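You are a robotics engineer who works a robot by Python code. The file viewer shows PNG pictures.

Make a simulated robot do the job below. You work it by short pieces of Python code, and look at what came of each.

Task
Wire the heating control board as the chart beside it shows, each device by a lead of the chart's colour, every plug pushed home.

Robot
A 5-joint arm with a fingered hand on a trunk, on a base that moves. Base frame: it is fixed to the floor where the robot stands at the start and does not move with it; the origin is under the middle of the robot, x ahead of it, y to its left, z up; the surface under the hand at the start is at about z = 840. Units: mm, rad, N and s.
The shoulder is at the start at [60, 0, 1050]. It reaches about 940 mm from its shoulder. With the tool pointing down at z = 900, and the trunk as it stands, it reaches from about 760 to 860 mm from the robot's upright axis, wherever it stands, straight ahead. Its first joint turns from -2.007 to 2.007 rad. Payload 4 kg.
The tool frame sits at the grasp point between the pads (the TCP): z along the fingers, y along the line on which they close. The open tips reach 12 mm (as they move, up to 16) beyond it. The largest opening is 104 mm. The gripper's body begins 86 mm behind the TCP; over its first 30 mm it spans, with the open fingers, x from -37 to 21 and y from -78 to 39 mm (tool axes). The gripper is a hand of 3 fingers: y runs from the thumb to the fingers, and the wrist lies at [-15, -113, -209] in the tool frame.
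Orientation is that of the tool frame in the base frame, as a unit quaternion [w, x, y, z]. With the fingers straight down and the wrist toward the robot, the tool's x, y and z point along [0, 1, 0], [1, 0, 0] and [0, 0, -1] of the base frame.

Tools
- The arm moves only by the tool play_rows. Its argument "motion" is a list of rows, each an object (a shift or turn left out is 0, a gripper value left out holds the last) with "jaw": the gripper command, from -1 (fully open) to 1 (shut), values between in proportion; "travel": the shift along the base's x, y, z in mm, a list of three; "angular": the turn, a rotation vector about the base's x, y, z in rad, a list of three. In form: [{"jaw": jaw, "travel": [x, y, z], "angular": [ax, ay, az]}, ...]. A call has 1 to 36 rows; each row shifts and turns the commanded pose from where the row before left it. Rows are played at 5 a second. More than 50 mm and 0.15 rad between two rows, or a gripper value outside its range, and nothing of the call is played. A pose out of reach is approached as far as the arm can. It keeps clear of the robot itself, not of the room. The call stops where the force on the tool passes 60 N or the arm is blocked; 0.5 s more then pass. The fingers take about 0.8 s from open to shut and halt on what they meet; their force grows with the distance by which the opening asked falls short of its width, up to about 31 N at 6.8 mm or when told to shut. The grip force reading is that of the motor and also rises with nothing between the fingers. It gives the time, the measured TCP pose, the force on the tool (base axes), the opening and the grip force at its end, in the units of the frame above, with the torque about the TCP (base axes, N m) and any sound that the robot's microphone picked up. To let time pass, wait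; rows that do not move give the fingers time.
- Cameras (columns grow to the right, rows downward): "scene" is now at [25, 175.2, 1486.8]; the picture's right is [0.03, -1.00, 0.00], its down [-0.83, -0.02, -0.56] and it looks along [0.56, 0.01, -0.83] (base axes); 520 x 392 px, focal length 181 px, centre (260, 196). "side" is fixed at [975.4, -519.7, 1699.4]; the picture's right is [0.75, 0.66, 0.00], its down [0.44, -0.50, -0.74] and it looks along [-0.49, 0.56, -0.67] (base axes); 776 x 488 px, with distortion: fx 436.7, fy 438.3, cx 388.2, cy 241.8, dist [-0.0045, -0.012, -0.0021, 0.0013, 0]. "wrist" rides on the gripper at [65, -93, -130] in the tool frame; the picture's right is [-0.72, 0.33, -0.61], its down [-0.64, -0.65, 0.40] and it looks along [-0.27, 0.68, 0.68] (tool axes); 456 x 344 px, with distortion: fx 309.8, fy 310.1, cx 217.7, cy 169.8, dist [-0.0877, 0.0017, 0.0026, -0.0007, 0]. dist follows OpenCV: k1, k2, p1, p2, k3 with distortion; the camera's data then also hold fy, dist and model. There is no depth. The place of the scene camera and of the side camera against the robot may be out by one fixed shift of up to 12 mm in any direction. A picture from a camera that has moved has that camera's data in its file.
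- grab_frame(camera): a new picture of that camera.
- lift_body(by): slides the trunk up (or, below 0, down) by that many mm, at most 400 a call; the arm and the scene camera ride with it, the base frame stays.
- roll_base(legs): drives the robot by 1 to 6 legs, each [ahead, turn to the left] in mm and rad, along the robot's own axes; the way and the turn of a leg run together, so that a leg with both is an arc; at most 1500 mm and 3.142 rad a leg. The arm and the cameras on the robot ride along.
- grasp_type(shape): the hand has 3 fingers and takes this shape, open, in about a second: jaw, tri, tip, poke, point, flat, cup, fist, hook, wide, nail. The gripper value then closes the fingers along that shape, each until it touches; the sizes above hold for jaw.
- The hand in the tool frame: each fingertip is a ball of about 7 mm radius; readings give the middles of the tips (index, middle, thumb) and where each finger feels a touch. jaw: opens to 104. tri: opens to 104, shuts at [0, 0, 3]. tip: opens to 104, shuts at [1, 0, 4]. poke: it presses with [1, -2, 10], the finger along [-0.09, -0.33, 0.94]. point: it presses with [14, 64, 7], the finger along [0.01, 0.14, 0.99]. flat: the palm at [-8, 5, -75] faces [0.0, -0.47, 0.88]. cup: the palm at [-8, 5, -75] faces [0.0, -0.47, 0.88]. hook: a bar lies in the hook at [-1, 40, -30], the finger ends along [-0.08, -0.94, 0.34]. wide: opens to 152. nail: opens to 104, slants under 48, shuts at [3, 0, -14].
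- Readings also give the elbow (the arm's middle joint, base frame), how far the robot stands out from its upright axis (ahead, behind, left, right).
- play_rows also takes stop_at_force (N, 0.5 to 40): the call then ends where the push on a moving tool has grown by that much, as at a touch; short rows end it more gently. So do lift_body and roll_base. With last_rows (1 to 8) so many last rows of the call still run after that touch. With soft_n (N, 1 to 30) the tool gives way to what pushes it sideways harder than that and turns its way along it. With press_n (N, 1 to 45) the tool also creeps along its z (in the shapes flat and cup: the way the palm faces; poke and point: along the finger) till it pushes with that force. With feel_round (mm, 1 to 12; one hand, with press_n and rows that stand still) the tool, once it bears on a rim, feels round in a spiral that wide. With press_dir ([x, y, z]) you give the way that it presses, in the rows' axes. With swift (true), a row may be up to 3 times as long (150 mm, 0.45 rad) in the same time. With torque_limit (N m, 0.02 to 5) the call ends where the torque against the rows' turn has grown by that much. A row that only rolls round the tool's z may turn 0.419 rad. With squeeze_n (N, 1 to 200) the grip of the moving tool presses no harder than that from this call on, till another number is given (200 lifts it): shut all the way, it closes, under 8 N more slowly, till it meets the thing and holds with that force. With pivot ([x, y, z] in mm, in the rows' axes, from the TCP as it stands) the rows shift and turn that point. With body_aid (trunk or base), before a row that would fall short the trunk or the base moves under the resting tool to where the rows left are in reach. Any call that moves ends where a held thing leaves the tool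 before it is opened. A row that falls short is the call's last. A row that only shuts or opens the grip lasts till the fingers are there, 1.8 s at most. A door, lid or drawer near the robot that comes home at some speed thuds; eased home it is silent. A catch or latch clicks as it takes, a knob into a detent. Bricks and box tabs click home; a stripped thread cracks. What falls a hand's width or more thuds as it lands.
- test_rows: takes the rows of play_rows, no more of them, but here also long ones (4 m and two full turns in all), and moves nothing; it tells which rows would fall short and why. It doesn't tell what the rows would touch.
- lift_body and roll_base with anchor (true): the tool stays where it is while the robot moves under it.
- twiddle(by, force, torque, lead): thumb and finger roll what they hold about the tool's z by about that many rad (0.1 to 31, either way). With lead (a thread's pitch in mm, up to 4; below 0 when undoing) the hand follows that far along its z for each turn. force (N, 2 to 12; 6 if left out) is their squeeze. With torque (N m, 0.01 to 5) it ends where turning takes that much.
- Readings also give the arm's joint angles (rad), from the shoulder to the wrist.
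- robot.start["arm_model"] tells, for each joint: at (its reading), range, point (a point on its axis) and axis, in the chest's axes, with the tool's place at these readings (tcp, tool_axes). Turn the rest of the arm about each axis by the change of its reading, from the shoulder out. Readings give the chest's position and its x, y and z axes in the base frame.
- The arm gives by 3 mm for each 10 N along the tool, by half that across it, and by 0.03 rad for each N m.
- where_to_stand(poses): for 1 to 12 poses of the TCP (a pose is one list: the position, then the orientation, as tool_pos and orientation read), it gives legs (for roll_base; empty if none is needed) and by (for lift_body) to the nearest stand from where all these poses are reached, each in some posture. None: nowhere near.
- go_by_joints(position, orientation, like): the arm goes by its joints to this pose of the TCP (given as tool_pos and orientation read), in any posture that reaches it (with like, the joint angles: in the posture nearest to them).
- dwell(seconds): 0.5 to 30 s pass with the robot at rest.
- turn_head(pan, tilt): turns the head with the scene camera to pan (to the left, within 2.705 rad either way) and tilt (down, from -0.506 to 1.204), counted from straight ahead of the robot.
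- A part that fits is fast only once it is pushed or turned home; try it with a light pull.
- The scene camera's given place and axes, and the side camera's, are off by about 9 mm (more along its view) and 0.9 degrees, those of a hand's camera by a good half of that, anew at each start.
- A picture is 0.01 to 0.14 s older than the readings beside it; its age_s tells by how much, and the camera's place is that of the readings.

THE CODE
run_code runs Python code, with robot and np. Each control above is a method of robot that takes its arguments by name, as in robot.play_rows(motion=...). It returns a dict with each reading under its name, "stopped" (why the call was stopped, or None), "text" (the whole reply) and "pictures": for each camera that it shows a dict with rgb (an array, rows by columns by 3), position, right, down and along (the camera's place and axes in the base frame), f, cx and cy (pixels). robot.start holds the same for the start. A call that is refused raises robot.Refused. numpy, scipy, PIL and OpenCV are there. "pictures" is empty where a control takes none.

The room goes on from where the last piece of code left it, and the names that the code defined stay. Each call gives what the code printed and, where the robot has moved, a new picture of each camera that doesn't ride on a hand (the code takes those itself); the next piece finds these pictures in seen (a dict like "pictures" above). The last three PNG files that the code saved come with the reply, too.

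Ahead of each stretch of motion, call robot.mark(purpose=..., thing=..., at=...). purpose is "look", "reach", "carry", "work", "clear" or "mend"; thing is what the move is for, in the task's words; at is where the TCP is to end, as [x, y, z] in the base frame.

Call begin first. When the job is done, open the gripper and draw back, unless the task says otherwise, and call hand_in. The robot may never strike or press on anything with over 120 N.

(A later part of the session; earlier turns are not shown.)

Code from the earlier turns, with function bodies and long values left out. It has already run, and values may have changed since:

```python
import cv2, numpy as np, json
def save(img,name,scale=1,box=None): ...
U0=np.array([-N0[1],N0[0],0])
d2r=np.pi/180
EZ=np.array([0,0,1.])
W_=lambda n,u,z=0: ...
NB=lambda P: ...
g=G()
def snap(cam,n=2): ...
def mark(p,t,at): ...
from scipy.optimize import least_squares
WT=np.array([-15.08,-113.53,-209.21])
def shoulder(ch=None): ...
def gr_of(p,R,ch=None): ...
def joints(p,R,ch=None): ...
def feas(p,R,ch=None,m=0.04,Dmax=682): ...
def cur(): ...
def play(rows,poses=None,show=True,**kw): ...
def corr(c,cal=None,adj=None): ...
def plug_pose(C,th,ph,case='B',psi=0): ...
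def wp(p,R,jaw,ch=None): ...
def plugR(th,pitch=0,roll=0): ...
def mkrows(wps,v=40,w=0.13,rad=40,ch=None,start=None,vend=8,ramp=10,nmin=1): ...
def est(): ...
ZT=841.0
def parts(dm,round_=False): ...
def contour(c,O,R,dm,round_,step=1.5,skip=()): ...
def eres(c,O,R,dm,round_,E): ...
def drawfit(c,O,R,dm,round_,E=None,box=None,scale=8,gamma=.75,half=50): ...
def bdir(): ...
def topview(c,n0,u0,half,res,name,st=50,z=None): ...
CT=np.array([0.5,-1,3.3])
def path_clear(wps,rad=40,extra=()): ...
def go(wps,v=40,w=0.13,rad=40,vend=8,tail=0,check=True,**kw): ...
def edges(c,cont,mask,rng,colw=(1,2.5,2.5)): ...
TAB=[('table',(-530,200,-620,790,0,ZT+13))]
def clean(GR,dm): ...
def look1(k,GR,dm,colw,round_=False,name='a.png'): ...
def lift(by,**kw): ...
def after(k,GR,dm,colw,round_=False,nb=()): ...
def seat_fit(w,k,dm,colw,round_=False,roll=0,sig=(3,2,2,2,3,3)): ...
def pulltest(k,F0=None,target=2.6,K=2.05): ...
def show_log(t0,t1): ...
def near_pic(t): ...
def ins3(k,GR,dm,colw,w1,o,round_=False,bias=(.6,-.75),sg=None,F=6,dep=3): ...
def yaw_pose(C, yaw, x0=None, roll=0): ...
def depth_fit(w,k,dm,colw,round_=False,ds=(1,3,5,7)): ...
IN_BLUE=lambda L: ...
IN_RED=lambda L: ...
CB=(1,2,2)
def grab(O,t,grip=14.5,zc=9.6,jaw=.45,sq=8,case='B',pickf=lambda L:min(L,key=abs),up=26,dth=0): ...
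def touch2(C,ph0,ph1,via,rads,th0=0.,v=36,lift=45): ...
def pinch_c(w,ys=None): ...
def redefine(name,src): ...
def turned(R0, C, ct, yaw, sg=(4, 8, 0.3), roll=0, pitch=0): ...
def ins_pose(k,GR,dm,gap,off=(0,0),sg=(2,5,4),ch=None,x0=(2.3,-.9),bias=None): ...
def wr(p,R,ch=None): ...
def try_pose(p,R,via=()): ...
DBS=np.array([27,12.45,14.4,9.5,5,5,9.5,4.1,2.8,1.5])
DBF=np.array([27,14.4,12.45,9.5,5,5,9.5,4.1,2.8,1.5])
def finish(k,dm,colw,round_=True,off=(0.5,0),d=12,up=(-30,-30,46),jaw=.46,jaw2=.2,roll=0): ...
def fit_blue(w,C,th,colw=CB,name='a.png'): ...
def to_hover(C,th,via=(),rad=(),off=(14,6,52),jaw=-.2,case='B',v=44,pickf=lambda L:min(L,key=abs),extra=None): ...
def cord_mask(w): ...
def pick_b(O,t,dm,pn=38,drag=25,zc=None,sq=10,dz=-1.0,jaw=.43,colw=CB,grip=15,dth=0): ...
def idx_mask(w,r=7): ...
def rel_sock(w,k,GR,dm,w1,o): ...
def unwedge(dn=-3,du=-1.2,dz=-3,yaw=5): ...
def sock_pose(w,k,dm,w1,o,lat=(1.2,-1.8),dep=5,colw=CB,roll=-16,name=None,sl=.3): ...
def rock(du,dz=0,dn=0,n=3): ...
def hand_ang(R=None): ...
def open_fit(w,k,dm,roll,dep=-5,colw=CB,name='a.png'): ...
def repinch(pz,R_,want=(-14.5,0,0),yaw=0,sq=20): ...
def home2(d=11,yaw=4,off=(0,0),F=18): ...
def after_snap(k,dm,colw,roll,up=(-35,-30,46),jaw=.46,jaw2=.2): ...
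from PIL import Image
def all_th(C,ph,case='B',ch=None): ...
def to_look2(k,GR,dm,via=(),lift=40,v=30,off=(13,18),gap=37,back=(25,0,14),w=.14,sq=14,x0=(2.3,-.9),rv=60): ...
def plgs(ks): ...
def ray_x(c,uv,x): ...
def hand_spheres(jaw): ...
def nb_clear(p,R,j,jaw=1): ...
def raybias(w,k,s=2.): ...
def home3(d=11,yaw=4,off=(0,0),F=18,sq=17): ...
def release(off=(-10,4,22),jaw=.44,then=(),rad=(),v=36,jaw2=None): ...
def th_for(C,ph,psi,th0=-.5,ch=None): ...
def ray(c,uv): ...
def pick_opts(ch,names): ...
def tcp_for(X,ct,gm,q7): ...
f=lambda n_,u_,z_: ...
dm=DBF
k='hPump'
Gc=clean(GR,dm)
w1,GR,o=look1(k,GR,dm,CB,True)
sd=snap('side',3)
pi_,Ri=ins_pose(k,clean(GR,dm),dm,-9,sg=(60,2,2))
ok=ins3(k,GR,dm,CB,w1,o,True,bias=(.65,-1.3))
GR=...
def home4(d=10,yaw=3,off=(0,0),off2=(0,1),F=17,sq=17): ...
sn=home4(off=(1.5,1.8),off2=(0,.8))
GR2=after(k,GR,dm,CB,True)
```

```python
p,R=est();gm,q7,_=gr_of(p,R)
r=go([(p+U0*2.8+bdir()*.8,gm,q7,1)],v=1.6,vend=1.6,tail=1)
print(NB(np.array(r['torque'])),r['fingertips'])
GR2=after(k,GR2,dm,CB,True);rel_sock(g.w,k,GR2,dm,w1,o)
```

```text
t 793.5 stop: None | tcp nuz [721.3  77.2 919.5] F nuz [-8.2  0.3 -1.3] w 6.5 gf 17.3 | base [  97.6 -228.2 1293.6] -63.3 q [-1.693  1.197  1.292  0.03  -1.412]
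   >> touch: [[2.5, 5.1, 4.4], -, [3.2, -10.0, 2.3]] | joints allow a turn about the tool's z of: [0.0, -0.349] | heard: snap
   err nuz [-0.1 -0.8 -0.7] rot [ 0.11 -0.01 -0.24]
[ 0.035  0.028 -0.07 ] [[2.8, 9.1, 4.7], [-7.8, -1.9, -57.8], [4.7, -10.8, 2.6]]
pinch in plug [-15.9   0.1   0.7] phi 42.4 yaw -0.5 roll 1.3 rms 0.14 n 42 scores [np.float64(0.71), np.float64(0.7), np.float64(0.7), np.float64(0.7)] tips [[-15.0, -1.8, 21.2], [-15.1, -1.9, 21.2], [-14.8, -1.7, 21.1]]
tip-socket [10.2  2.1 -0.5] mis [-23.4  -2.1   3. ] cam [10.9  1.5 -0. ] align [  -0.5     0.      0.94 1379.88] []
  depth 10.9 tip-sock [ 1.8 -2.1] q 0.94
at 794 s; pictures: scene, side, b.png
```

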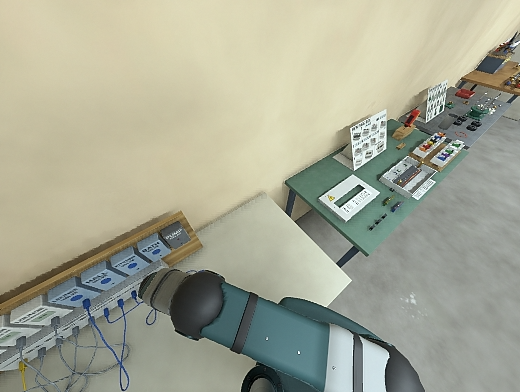

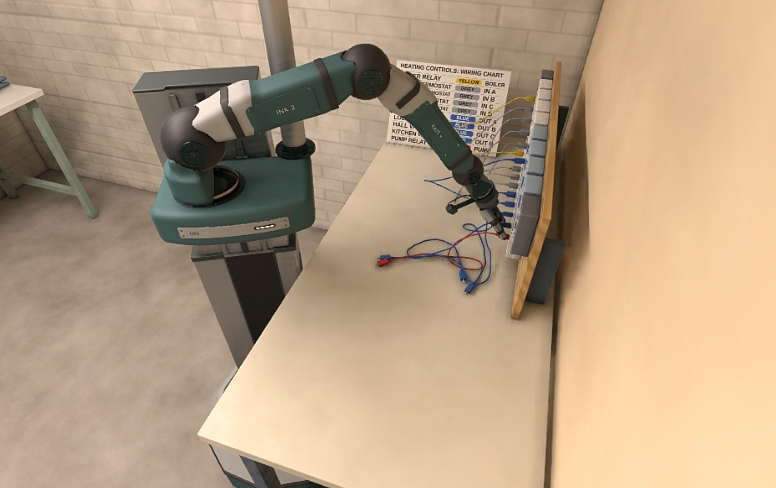

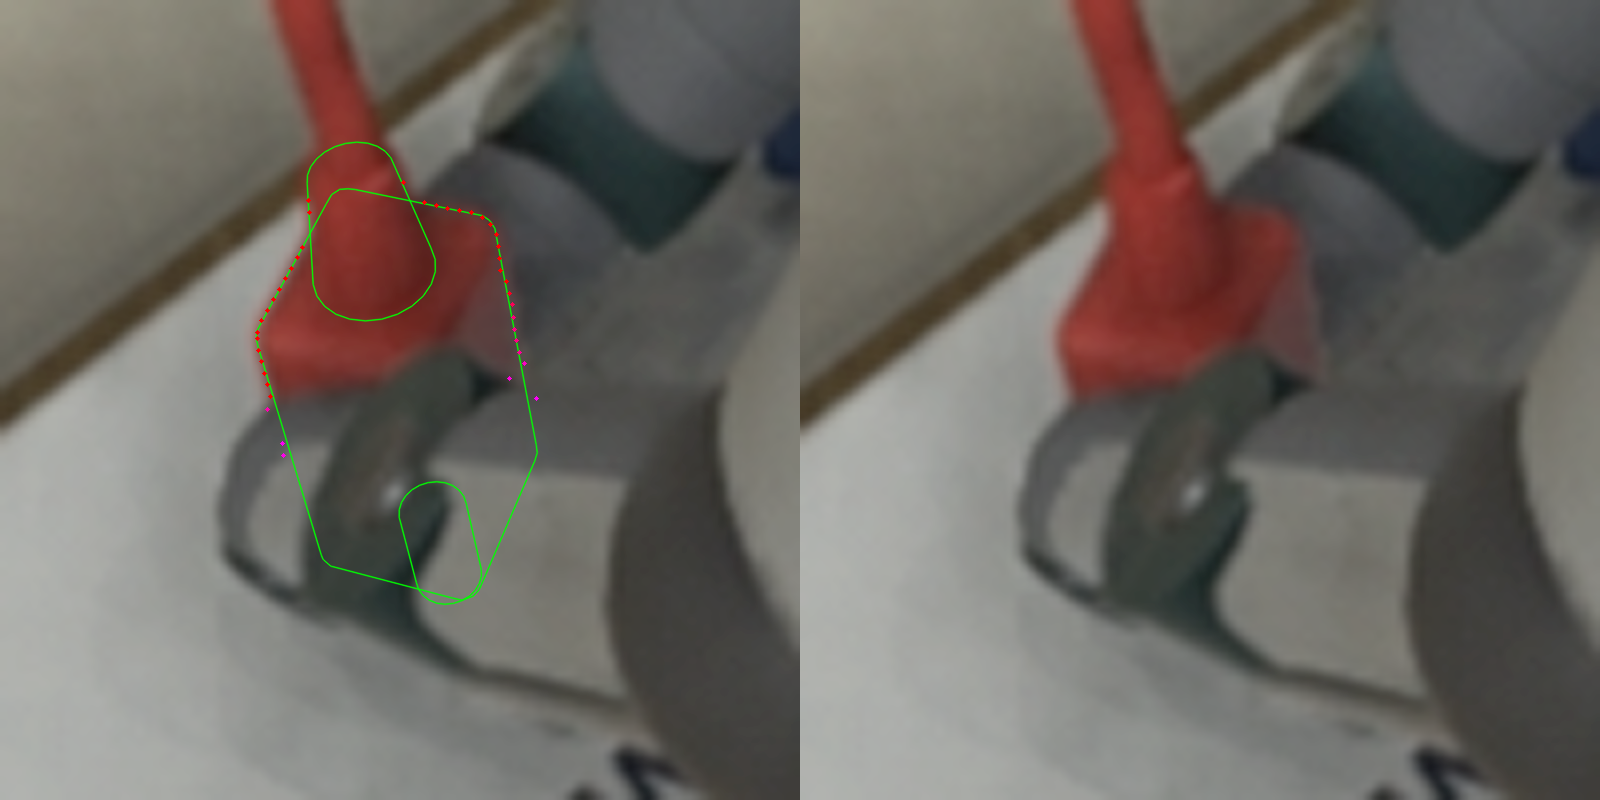

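```python
p,R=est();gm,q7,_=gr_of(p,R)
r=go([(p+bdir()*2.5-EZ*.5,gm,q7,1)],v=2.5,vend=2.5)
p,R=est();mark('work',g.thing,p-bdir()*9)
r=go([(p-bdir()*9.5-EZ*1.5,gm,q7,1)],v=4,vend=3,tail=2);print(NB(np.array(r['mean force'])))
sd=snap('side',6);topview(sd,540,0,170,.3,'a.png',st=20,z=ZT+7);Image.fromarray(cv2.resize(sd['rgb'][200:310,360:520],None,fx=10,fy=10,interpolation=cv2.INTER_LANCZOS4)).save('b.png')
```

```text
t 794.2 stop: None | tcp nuz [721.9  77.3 919.2] F nuz [-11.4   0.7  -1.8] w 6.5 gf 17.2 | base [  97.3 -228.2 1293.6] -63.3 q [-1.691  1.201  1.286  0.033 -1.412]
   >> touch: [[3.0, 5.8, 4.4], -, [4.8, -9.5, 2.8]] | joints allow a turn about the tool's z of: [0.0, -0.349]
   err nuz [-2.  -0.3 -0.1] rot [-0.02 -0.06 -0.03]
t 795.2 stop: None | tcp nuz [718.3  76.2 918. ] F nuz [ 4.1 -0.9 -3. ] w 7.0 gf 17.4 | base [  97.4 -227.1 1293.6] -63.4 q [-1.695  1.192  1.311  0.014 -1.415]
   >> mean force: [3.15, 0.64, -2.76] | touch: [[1.5, 4.7, 4.1], -, [1.5, -10.0, 3.1]] | joints allow a turn about the tool's z of: [0.0, -0.349]
   err nuz [ 4.9 -1.4  0.2] rot [ 0.09 -0.16 -0.16]
[ 3.135 -0.708 -2.76 ]
at 795 s; pictures: scene, side, a.png, b.png
```

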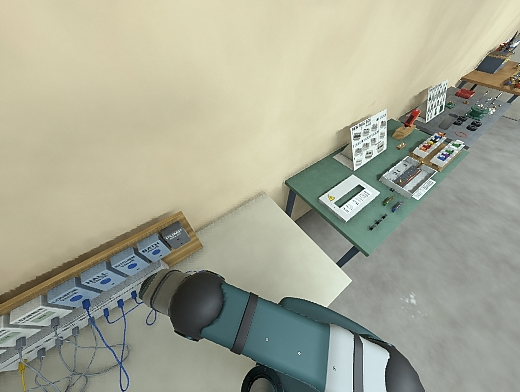

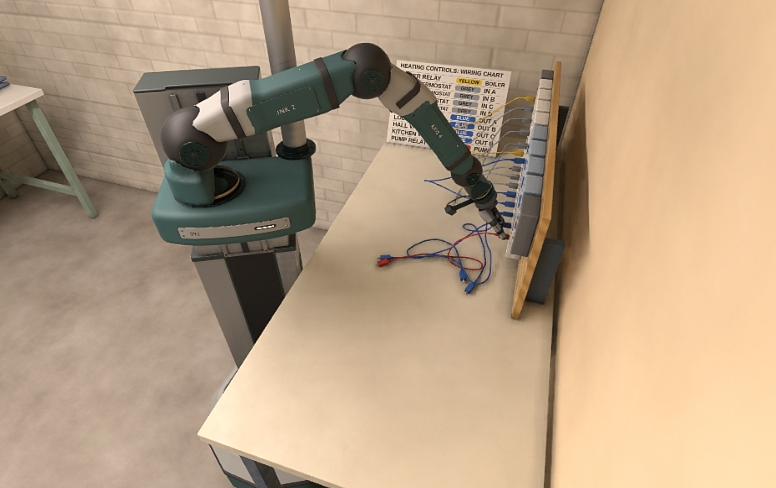

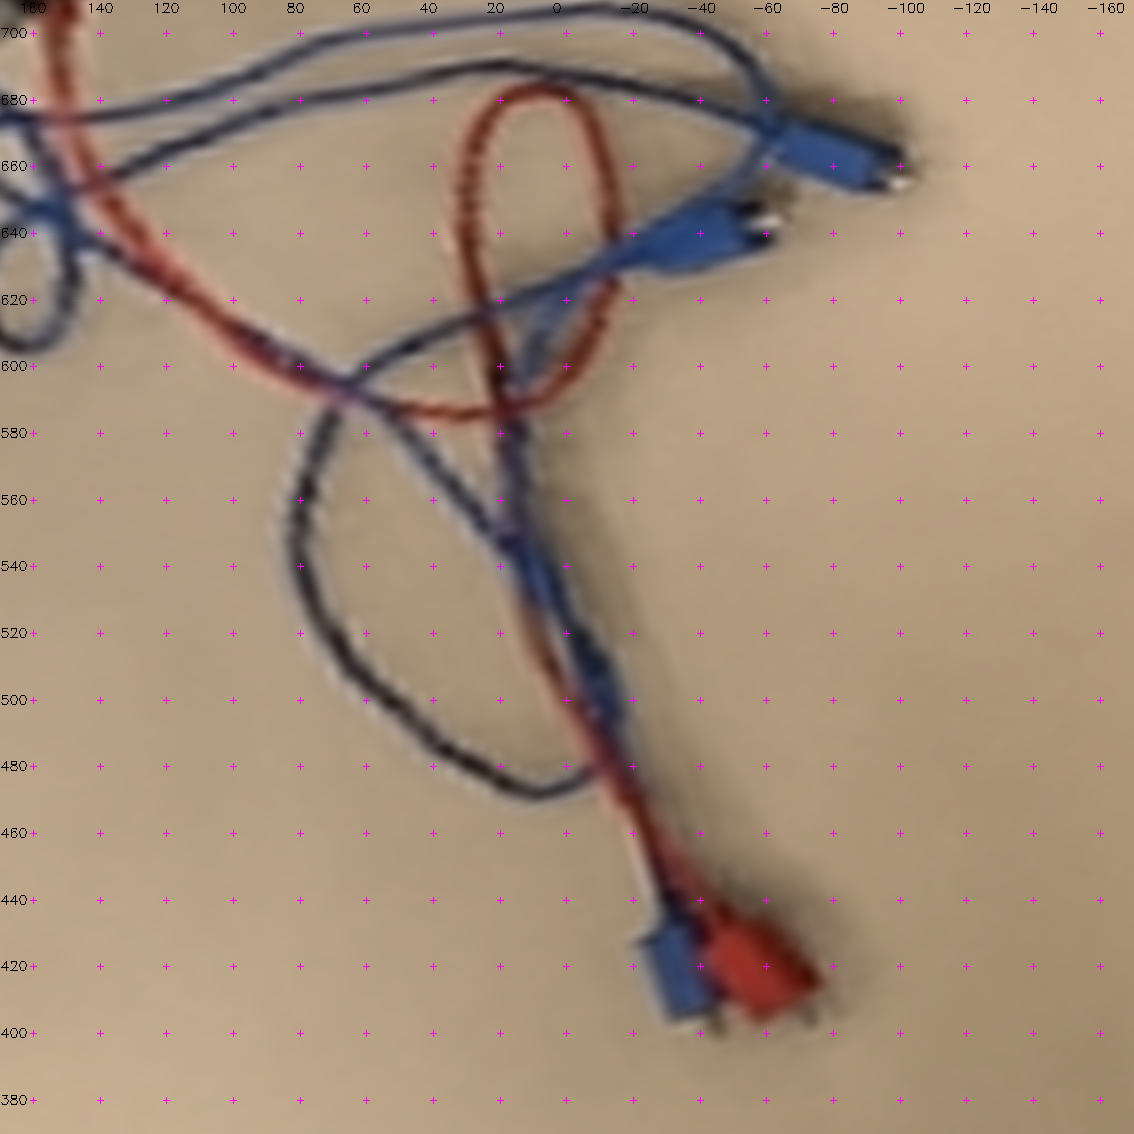

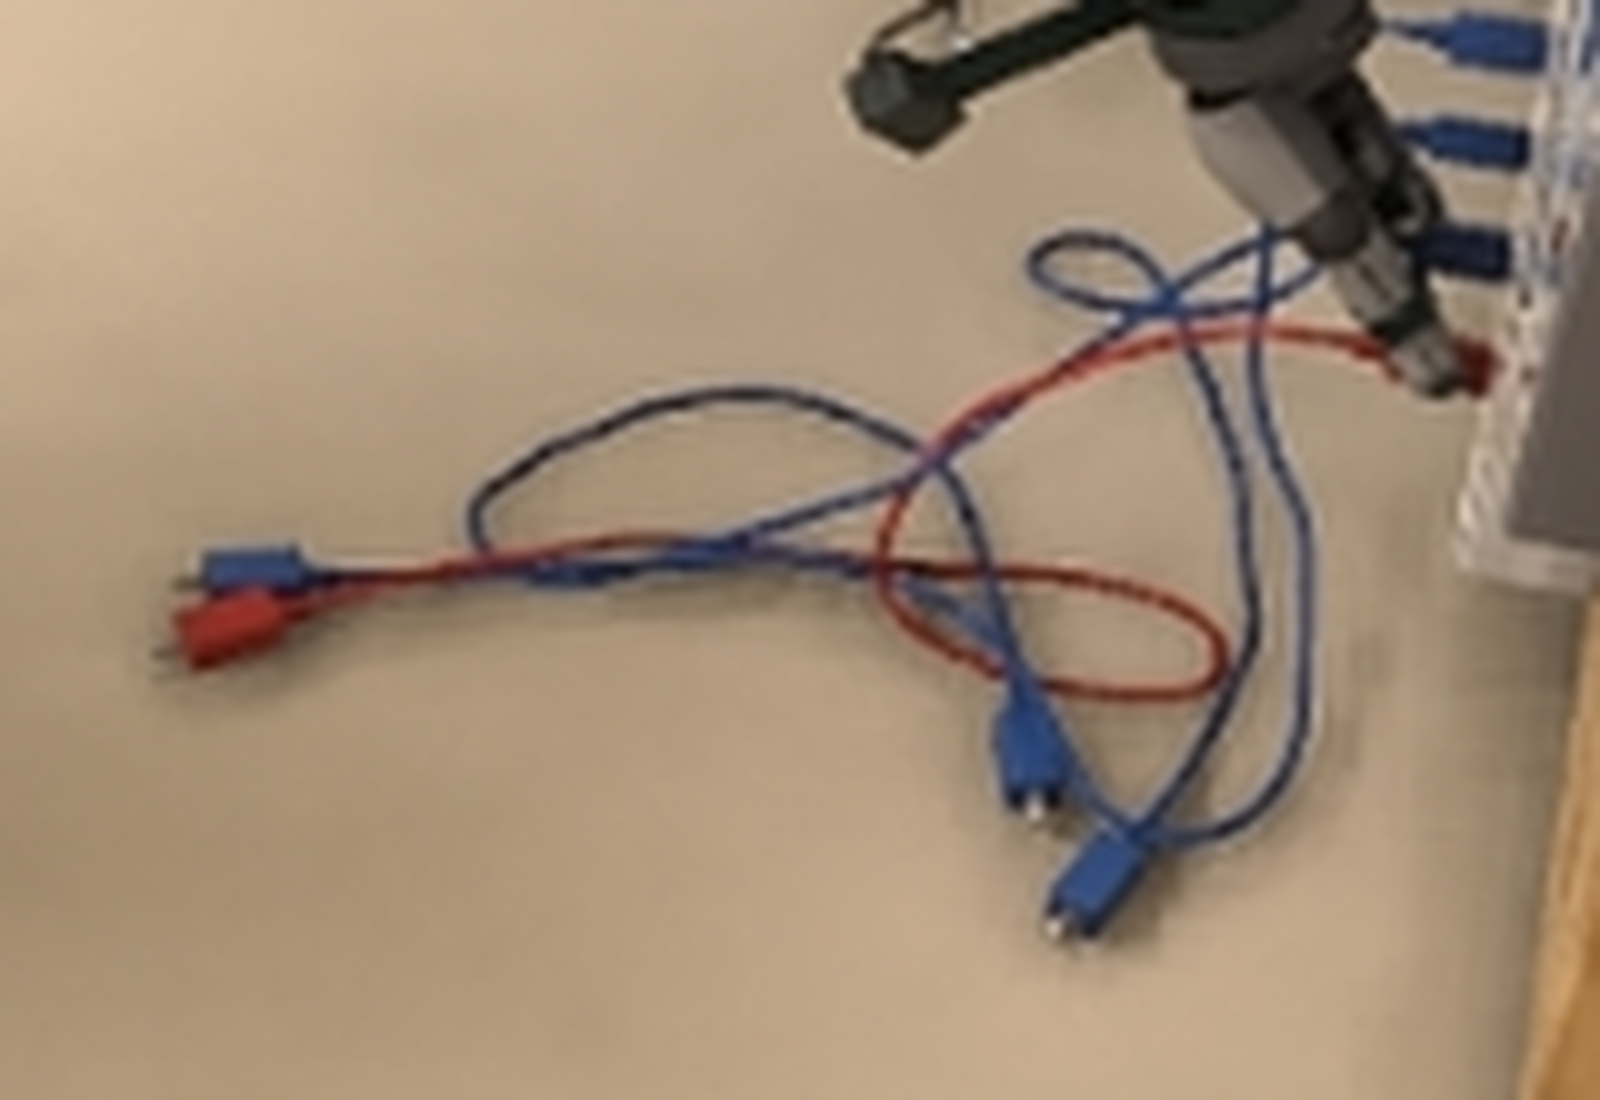

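```python
p,gm,q7=release()
go([(p+W_(-10,3,22),gm,q7,.44),(p+W_(-38,-22,46),gm,q7,.2)],v=25,rad=15,vend=14)
w=snap('wrist',1);Image.fromarray(seat_fit(w,k,dm,CB,True,roll=-24*d2r,sig=(3,2,2,12,3,3))).save('a.png');save(w['rgb'],'b.png',2);g.wl=w
for nu in ((417,-35),(425,5)):
  Ca=W_(nu[0],nu[1],ZT+9)
  for phd in (20,30,35,40,45):
    for x in all_th(Ca,phd*d2r):
        pp,RR=plug_pose(Ca,x,phd*d2r)
        if gr_of(pp,RR)[0]>3.2: print(nu,phd,round(x/d2r),feas(pp,RR),joints(pp,RR)[0].round(2),round(joints(pp,RR)[1]),'cam',NB(pp+RR@np.array([69,-103,-141.])).round(),'wrist',NB(pp+RR@WT).round())
```

```text
t 797.8 stop: None | tcp nuz [678.6  55.7 966.8] F nuz [-0.4 -0.6 -1. ] w 42.3 gf 0.1 | base [  98.4 -227.7 1292.8] -63.3 q [-1.703  0.988  1.587 -0.058 -1.417]
   >> joints allow a turn about the tool's z of: [0.0, -0.349]
   err nuz [0.4 1.1 1.8] rot [-0.21 -0.06  0.22]
hPump offset [ 1.3  1.   0.9 -1.8  0.1  2.1] rms 0.13
(417, -35) 20 154 True [-1.79  1.25  1.49  1.13  2.6 ] 561 cam [564.   6. 962.] wrist [ 519.   40. 1055.]
(417, -35) 30 161 True [-1.77  1.31  1.38  1.26  2.38] 583 cam [574.  20. 941.] wrist [ 541.   42. 1042.]
(417, -35) 35 165 True [-1.76  1.35  1.31  1.34  2.28] 596 cam [578.  27. 929.] wrist [ 552.   45. 1033.]
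(417, -35) 40 167 True [-1.75  1.4   1.23  1.43  2.19] 611 cam [581.  33. 917.] wrist [ 563.   48. 1023.]
(417, -35) 45 170 True [-1.74  1.46  1.14  1.52  2.11] 625 cam [583.  38. 904.] wrist [ 574.   51. 1011.]
(425, 5) 20 157 True [-1.85  1.3   1.34  1.23  2.6 ] 591 cam [569.  55. 962.] wrist [ 522.   86. 1055.]
(425, 5) 30 165 True [-1.83  1.37  1.21  1.36  2.38] 613 cam [578.  70. 941.] wrist [ 543.   90. 1042.]
(425, 5) 35 168 True [-1.82  1.42  1.13  1.45  2.28] 626 cam [582.  77. 929.] wrist [ 555.   93. 1033.]
(425, 5) 40 171 True [-1.82  1.48  1.03  1.54  2.19] 640 cam [584.  83. 917.] wrist [ 566.   97. 1023.]
(425, 5) 45 173 True [-1.81  1.54  0.92  1.65  2.11] 655 cam [586.  89. 904.] wrist [ 576.  101. 1011.]
at 798 s; pictures: scene, side, a.png, b.png
```

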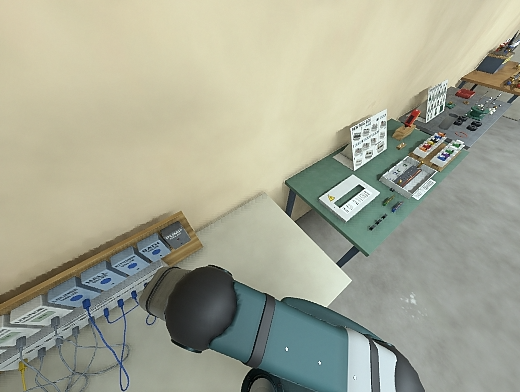

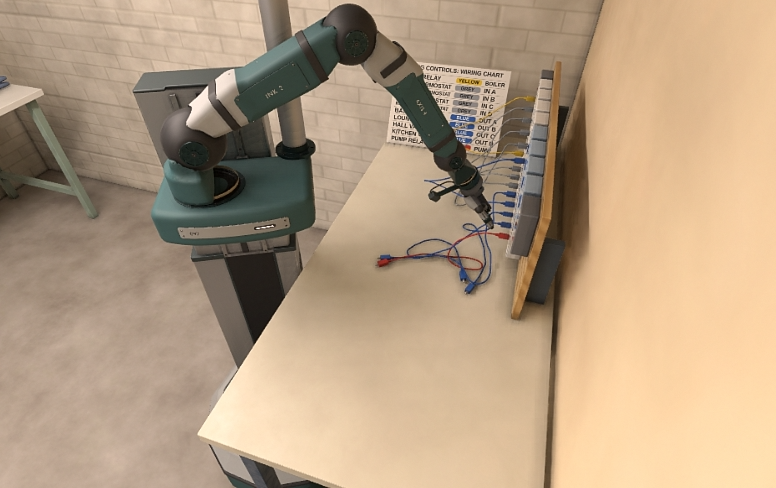

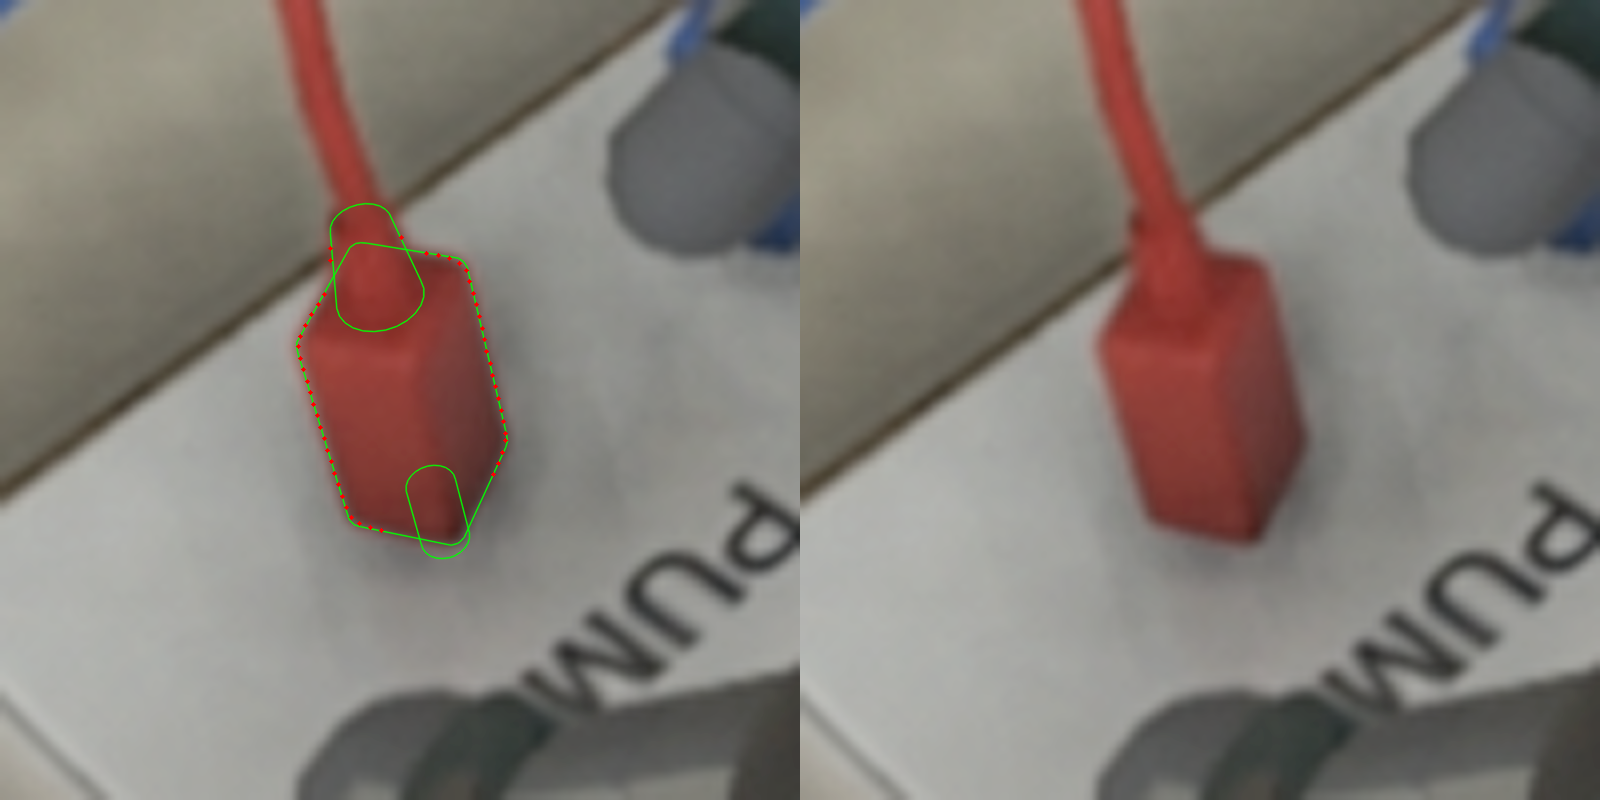

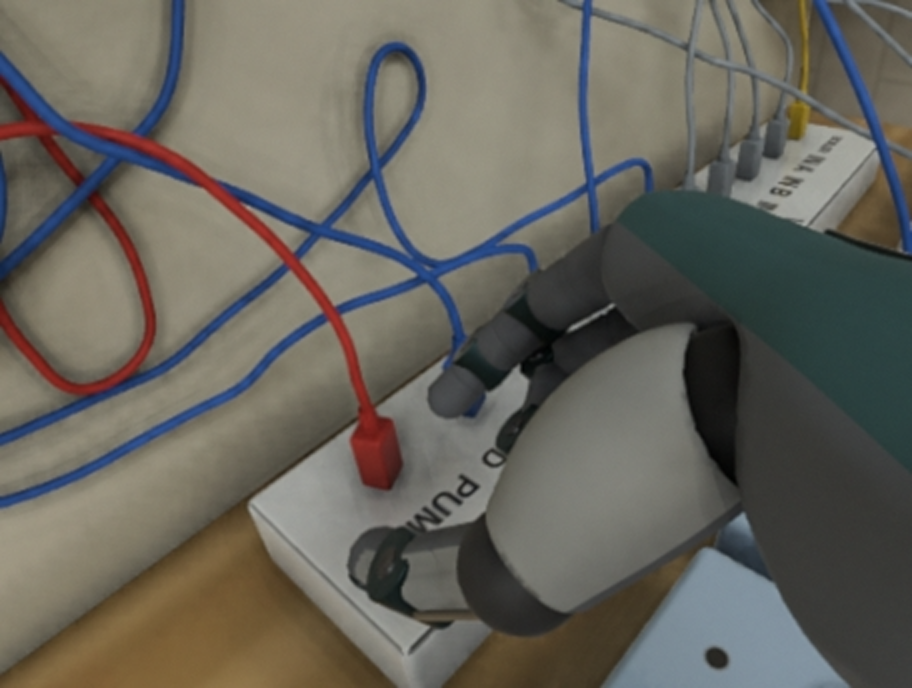

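```python
g.thing='blue lead';g.inside=IN_BLUE
Ca=W_(417,-35,ZT+9);th_=[x for x in all_th(Ca,36*d2r) if x>2][0];pp,RR=plug_pose(Ca,th_,36*d2r);e=wp(pp-RR@np.array([16,0,50.]),RR,.2)
p,R=est();gm,q7,_=gr_of(p,R)
wps=[(W_(590,20,975),gm*.8+e[1]*.2,q7*.8+e[2]*.2,.2),(W_(490,-20,945),gm*.3+e[1]*.7,q7*.25+e[2]*.75,.2),e];rad=[70,70,10]
rows,poses=mkrows(wps,40,.145,rad,start=est());print(len(rows),path_clear(wps,rad,TAB),NB(e[0]))
print([(NB(pp+RR@np.array([69,-103,-141.])).round().tolist(),int(np.linalg.norm((pp+RR@WT-shoulder())[:2]))) for pp,RR in poses[::3]])
mark('reach',g.thing,Ca);go(wps,v=40,w=.145,rad=rad,vend=6)
w=snap('wrist',3);save(w['rgb'],'b.png',3)
```

```text
30 (38.6, 'table', array([  0., -27.,   3.])) [434.131 -40.552 902.819]
[([533.0, -19.0, 1074.0], 524), ([498.0, -2.0, 1106.0], 518), ([483.0, 21.0, 1130.0], 518), ([498.0, 48.0, 1139.0], 531), ([523.0, 67.0, 1137.0], 538), ([552.0, 76.0, 1124.0], 541), ([579.0, 73.0, 1103.0], 539), ([598.0, 60.0, 1073.0], 538), ([605.0, 42.0, 1028.0], 541), ([600.0, 24.0, 988.0], 547)]
t 804.4 stop: None | tcp nuz [434.8 -41.2 902.2] F nuz [ 0.4 -0.3  0.1] w 42.4 gf 0.1 | base [  98.3 -227.8 1292.8] -63.3 q [-1.719  1.253  1.342  1.417  2.243]
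   >> joints allow a turn about the tool's z of: [0.0, 0.0]
   err nuz [ 0.7 -0.7 -0.6] rot [0.09 0.27 0.18]
at 804 s; pictures: scene, side, b.png
```

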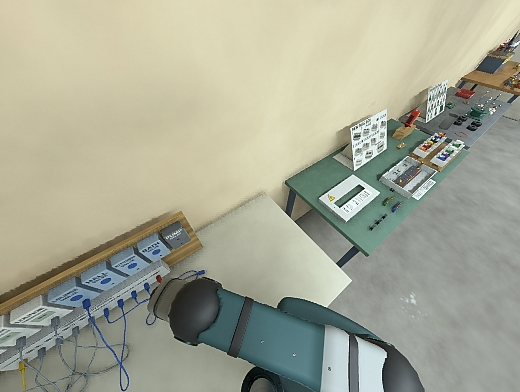

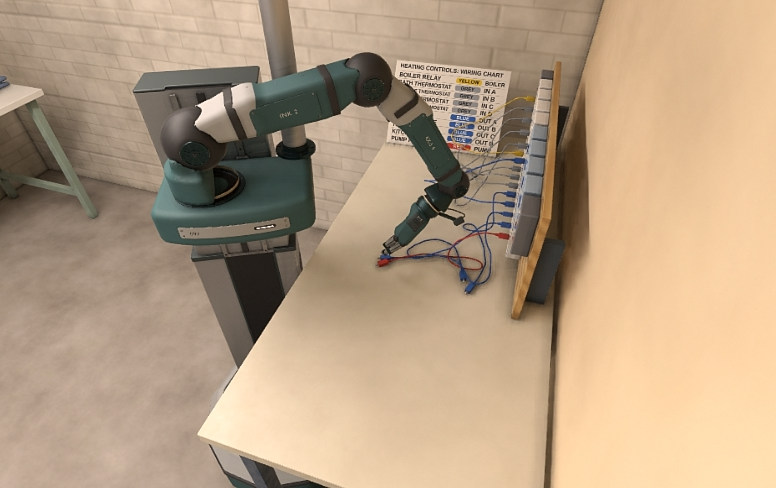

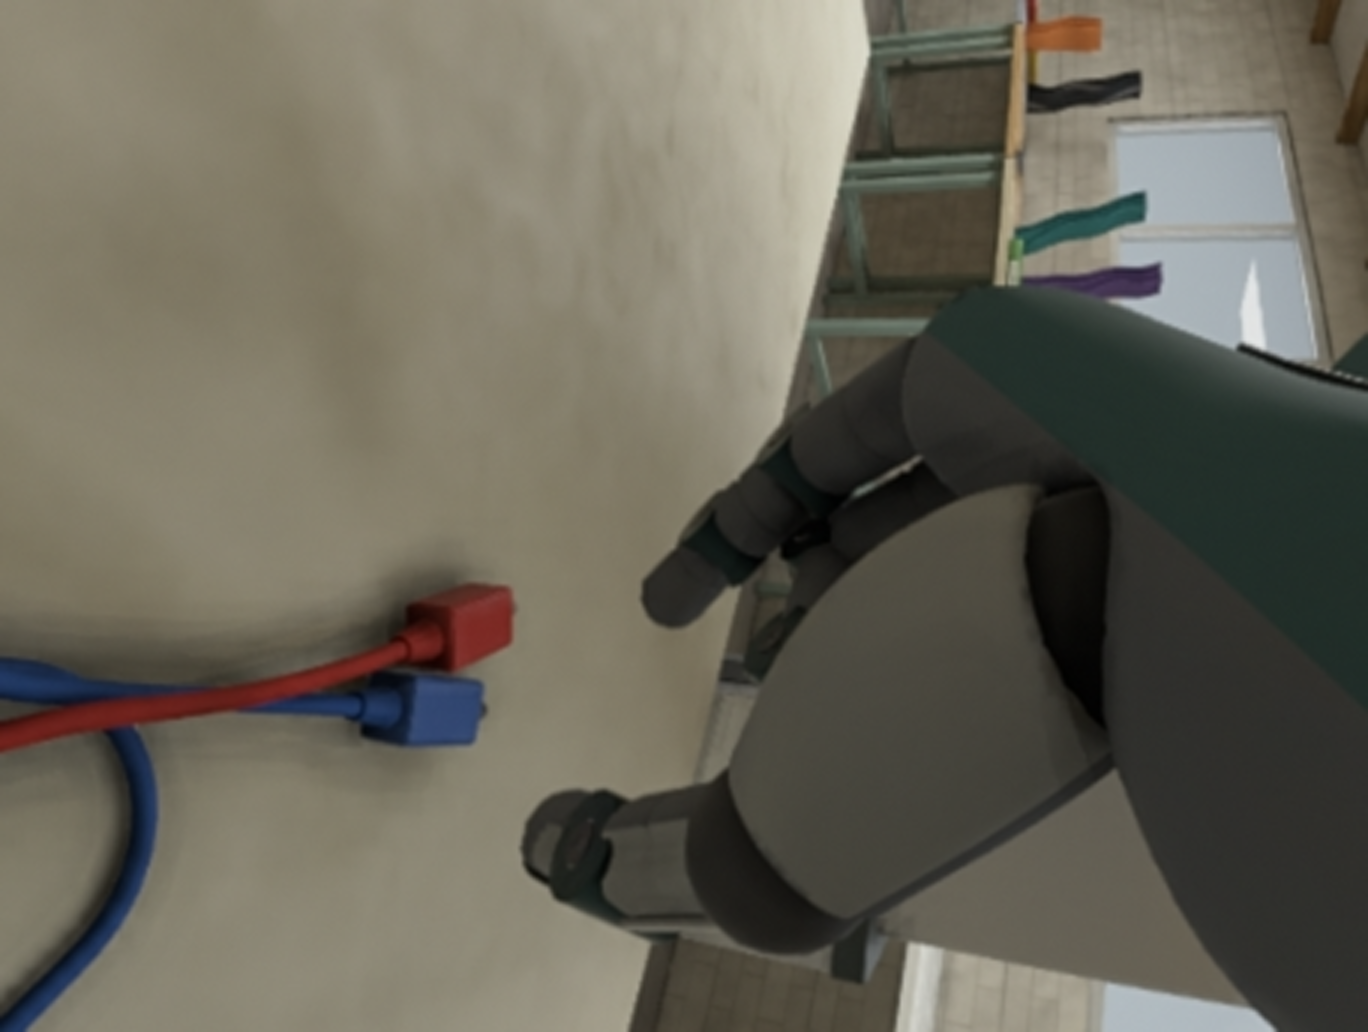

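```python
def fit_rest(cs,n_,u_,th,dm,ins,pt=-8,rl=0,mask=None,zt=ZT-.5,name=None,sp=8,sr=10):
    g.inside=ins;PS=parts(dm,True);P=np.r_[PS[0],PS[2]]
    def T(x):
        R=plugR(x[2]*d2r,x[3]*d2r,x[4]*d2r);c0=W_(x[0],x[1],0);O=c0+R[:,0]*13.5;O[2]=0;O[2]=zt+x[5]-(P@R.T)[:,2].min();return O,R
    x0=np.array([n_,u_,th,pt,rl,0.]);x=x0.copy()
    for rg in (9,7,5,4,3,2,2):
        Es=[edges(c,contour(c,*T(x),dm,True,skip=(2,))[0],mask,rg,CB) for c in cs]
        def f(x):
            r=np.concatenate([eres(c,*T(x),dm,True,E) for c,E in zip(cs,Es)])/.5;return np.r_[np.sign(r)*np.sqrt(np.log1p(r*r))*.6,(x-x0)/[5,5,10,sp,sr,.6]]
        x=least_squares(f,x).x
    O,R=T(x);r=eres(cs[0],O,R,dm,True,Es[0]);print('front',NB(O).round(1),'rear',NB(O-R[:,0]*27).round(1),'th,pitch,roll,dz',x[2:].round(1),'rms %.2f n %d'%(np.sqrt(np.mean(r**2)),len(r)))
    return O,R,drawfit(cs[0],O,R,dm,True,Es[0],scale=6)
c=corr(w);F_={}
F_['Af']=fit_rest([c],417,-35,-158,DBF,IN_BLUE);F_['As']=fit_rest([c],417,-35,-158,DBS,IN_BLUE);F_['R']=fit_rest([c],418,-55,-143,DBF,IN_RED)
Image.fromarray(np.vstack([F_[x][2] for x in F_])).save('a.png');g.inside=IN_BLUE
```

```text
front [403.7 -40.1 847. ] rear [428.9 -30.4 846.8] th,pitch,roll,dz [-159.     0.4   -0.6    0. ] rms 0.20 n 63
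front [407.1 -39.8 847.9] rear [431.7 -28.8 849.7] th,pitch,roll,dz [-155.9   -3.7    2.2    0.2] rms 0.54 n 63
front [405.6 -64.4 846.9] rear [426.6 -47.6 848.7] th,pitch,roll,dz [-141.3   -3.7    2.1    0.1] rms 0.57 n 56
at 804 s; pictures: a.png
```

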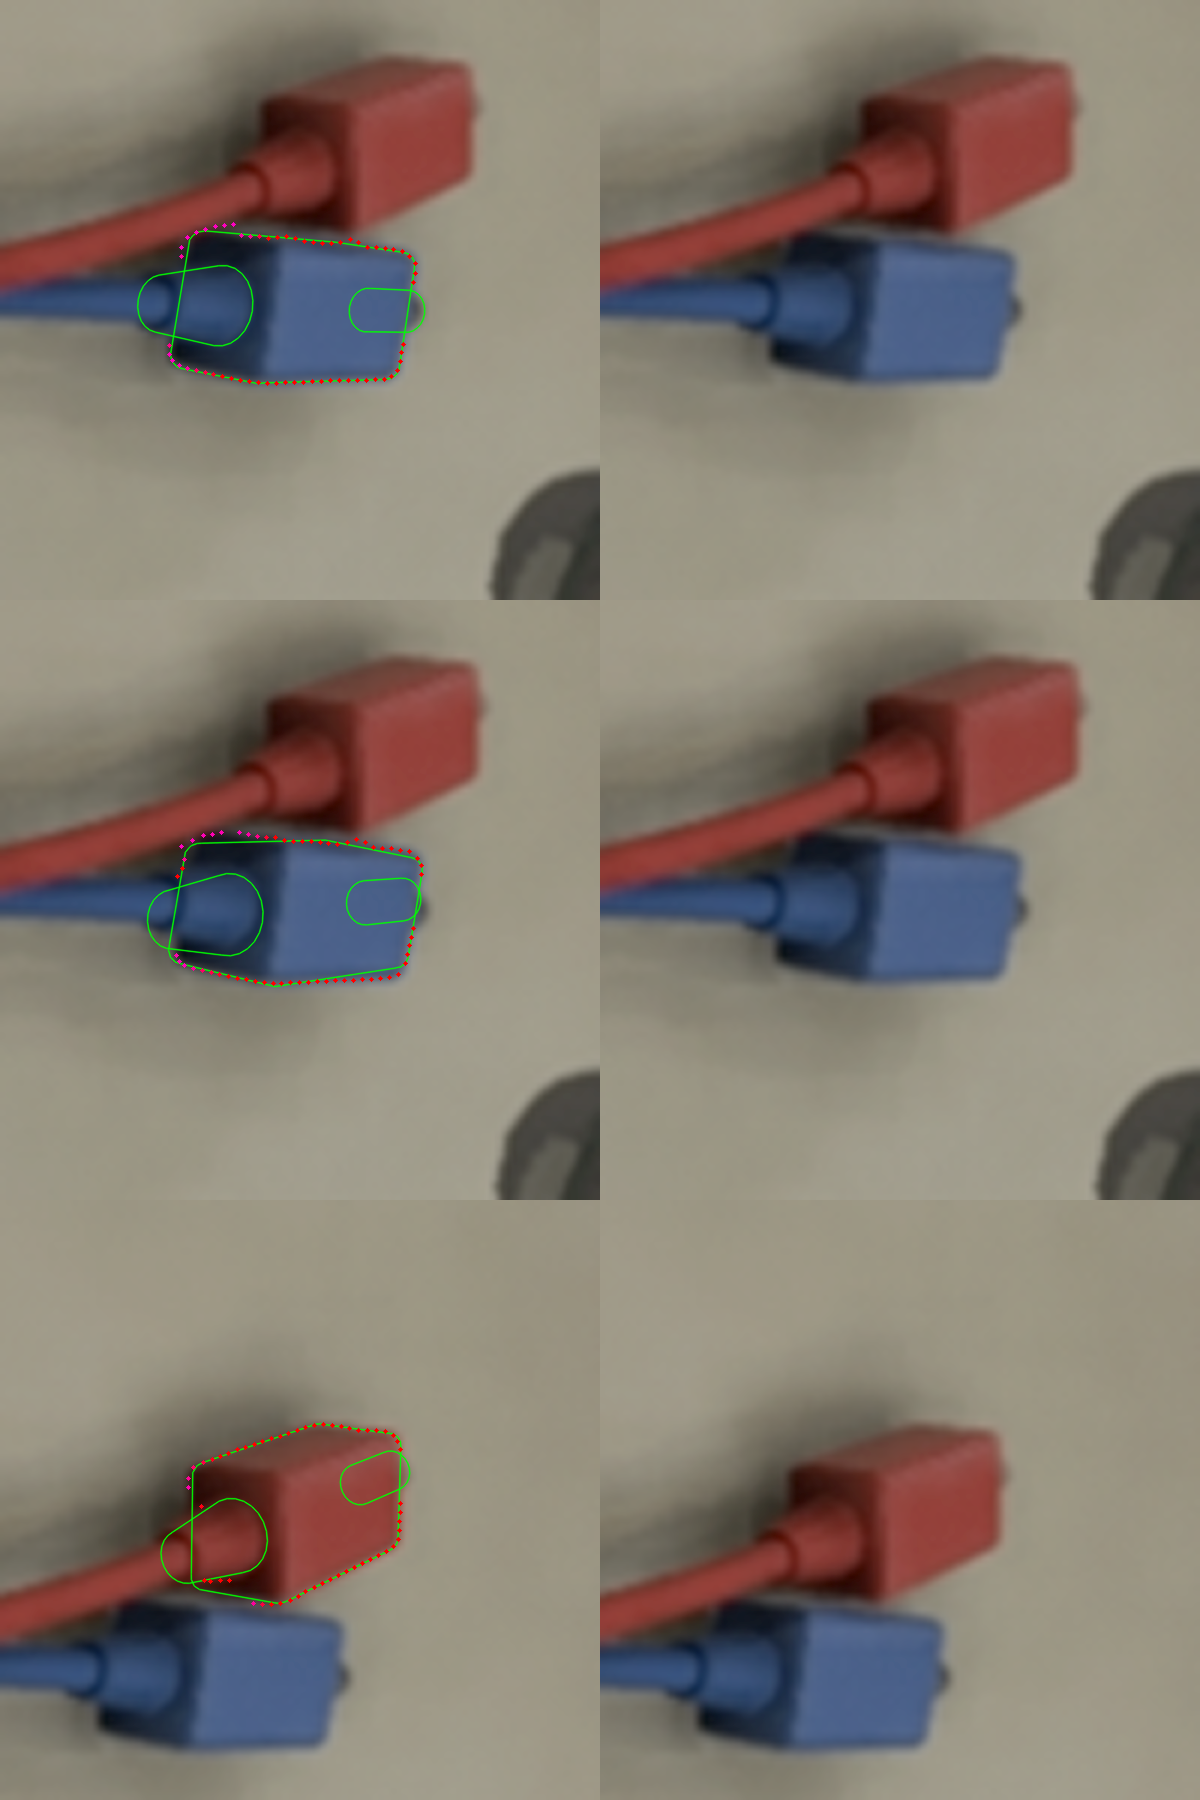

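```python
IX=np.array([-.1,22.3,5.0]);p,R=est();gm,q7,_=gr_of(p,R)
f=lambda n_,u_,z_:(tcp_for(W_(n_,u_,z_),IX,gm,q7),gm,q7,.43)
mark('reach',g.thing,f(391,-55,851.5)[0])
go([f(393,-57,872),f(390.5,-55.5,851.8)],v=20,rad=12,vend=2)
ft=np.array(g.r['fingertips']);p,R=cur();print(ft,[NB(p+R@x).round(1) for x in ft],g.r.get('touch'))
w=snap('wrist',2);save(w['rgb'],'b.png',6,(90,150,300,330));sd=snap('side',3);topview(sd,415,-40,60,.14,'a.png',st=20,z=ZT+8)
c=corr(w);print(NB(c['position']))
```

```text
t 805.6 stop: None | tcp nuz [396.9 -33.9 855.5] F nuz [-0.3  0.1 -0.3] w 26.1 gf 0.0 | base [  98.3 -227.7 1292.9] -63.3 q [-1.794  1.335  1.358  1.321  2.244]
   >> joints allow a turn about the tool's z of: [0.0, 0.0]
   err nuz [-1.3  0.4 -0.4] rot [-0.16  0.17  0.21]
[[ -0.6  20.6   4.2]
 [ -8.7  -3.5 -46.9]
 [  0.2 -21.6   3.7]] [array([389.7, -53.5, 852.4]), array([418.3, -35. , 898.3]), array([399.3, -12.3, 852.5])] None
[540.975  30.139 921.715]
at 806 s; pictures: scene, side, b.png, a.png
```

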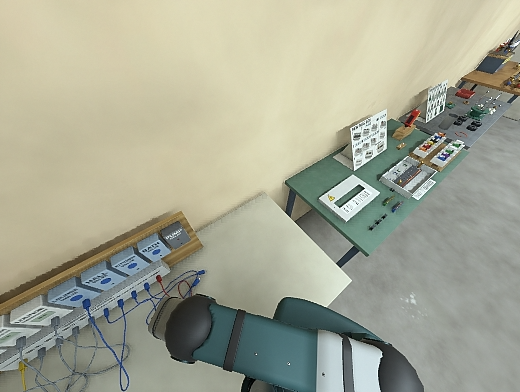

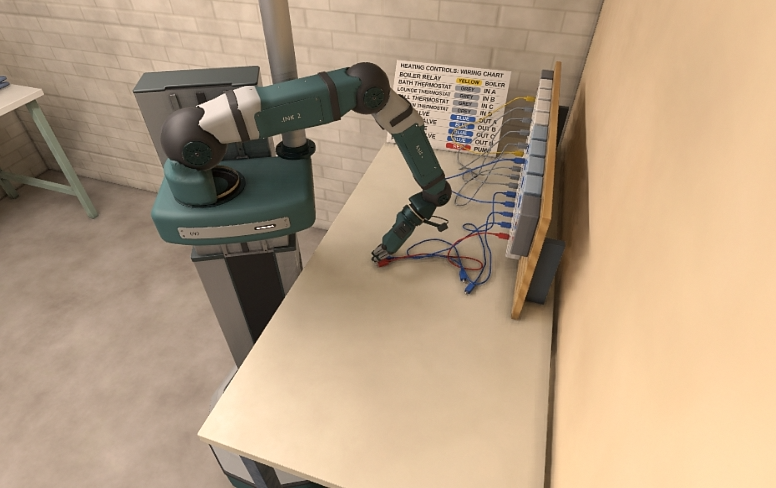

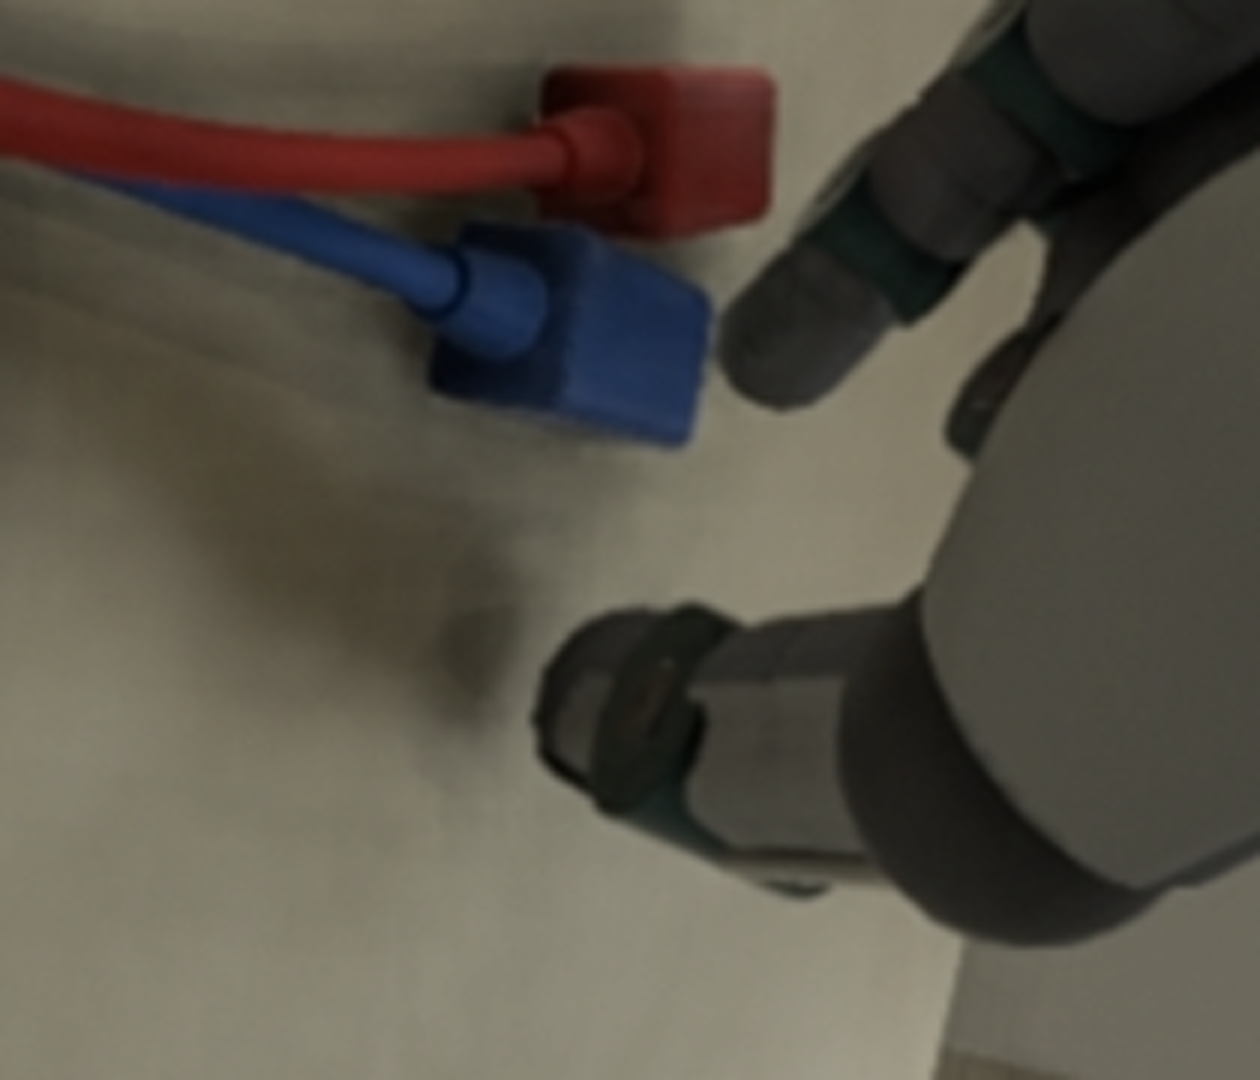

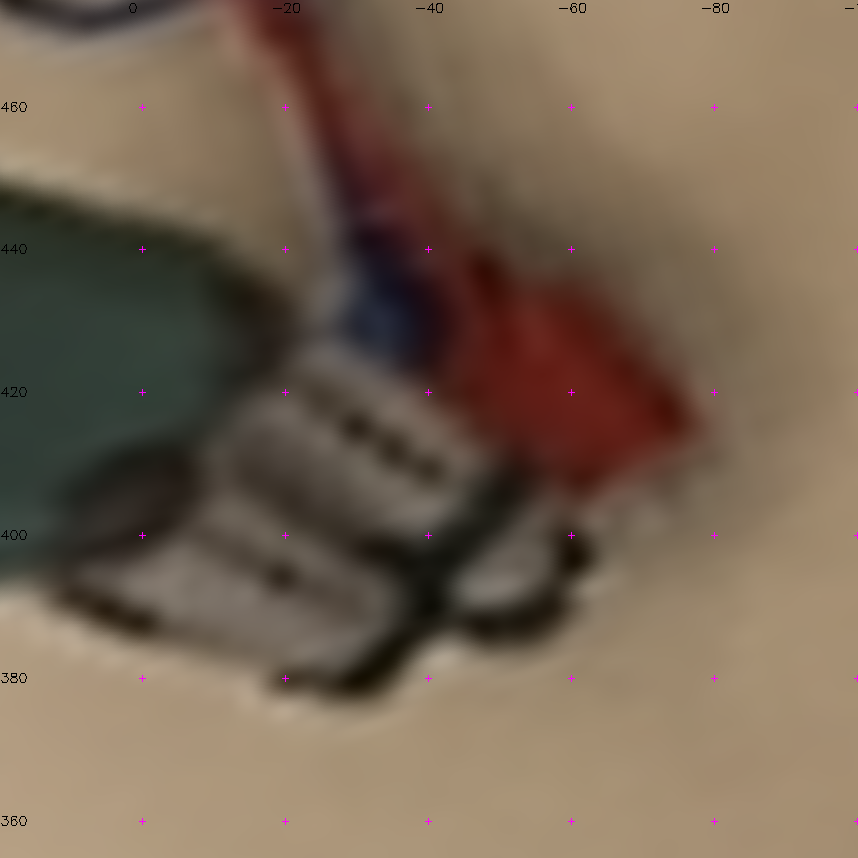

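```python
c0=corr([p_ for p_ in g.pics if p_['cam']=='wrist'][-2]);c=corr(w)
OA,RA,_=fit_rest([c,c0],416.3,-35.2,-159,DBF,IN_BLUE,pt=0,sp=2,sr=2);OR_,RR_,_=fit_rest([c,c0],416,-56,-141,DBF,IN_RED,pt=-2,sp=3,sr=3);g.inside=IN_BLUE
IX=np.array([-.6,20.8,4.3]);X0=OA+RA[:,0]*9+RA[:,1]*9.5;print('nook',NB(X0))
```

```text
front [404.7 -40.  847.5] rear [429.9 -30.2 847.4] th,pitch,roll,dz [-158.8    0.3   -0.1    0.7] rms 0.53 n 79
front [405.  -64.7 846.8] rear [426.  -47.7 847.9] th,pitch,roll,dz [-141.    -2.2    0.8    0.1] rms 0.21 n 69
nook [399.714 -52.064 847.551]
at 806 s; pictures: none, as the robot has not moved
```

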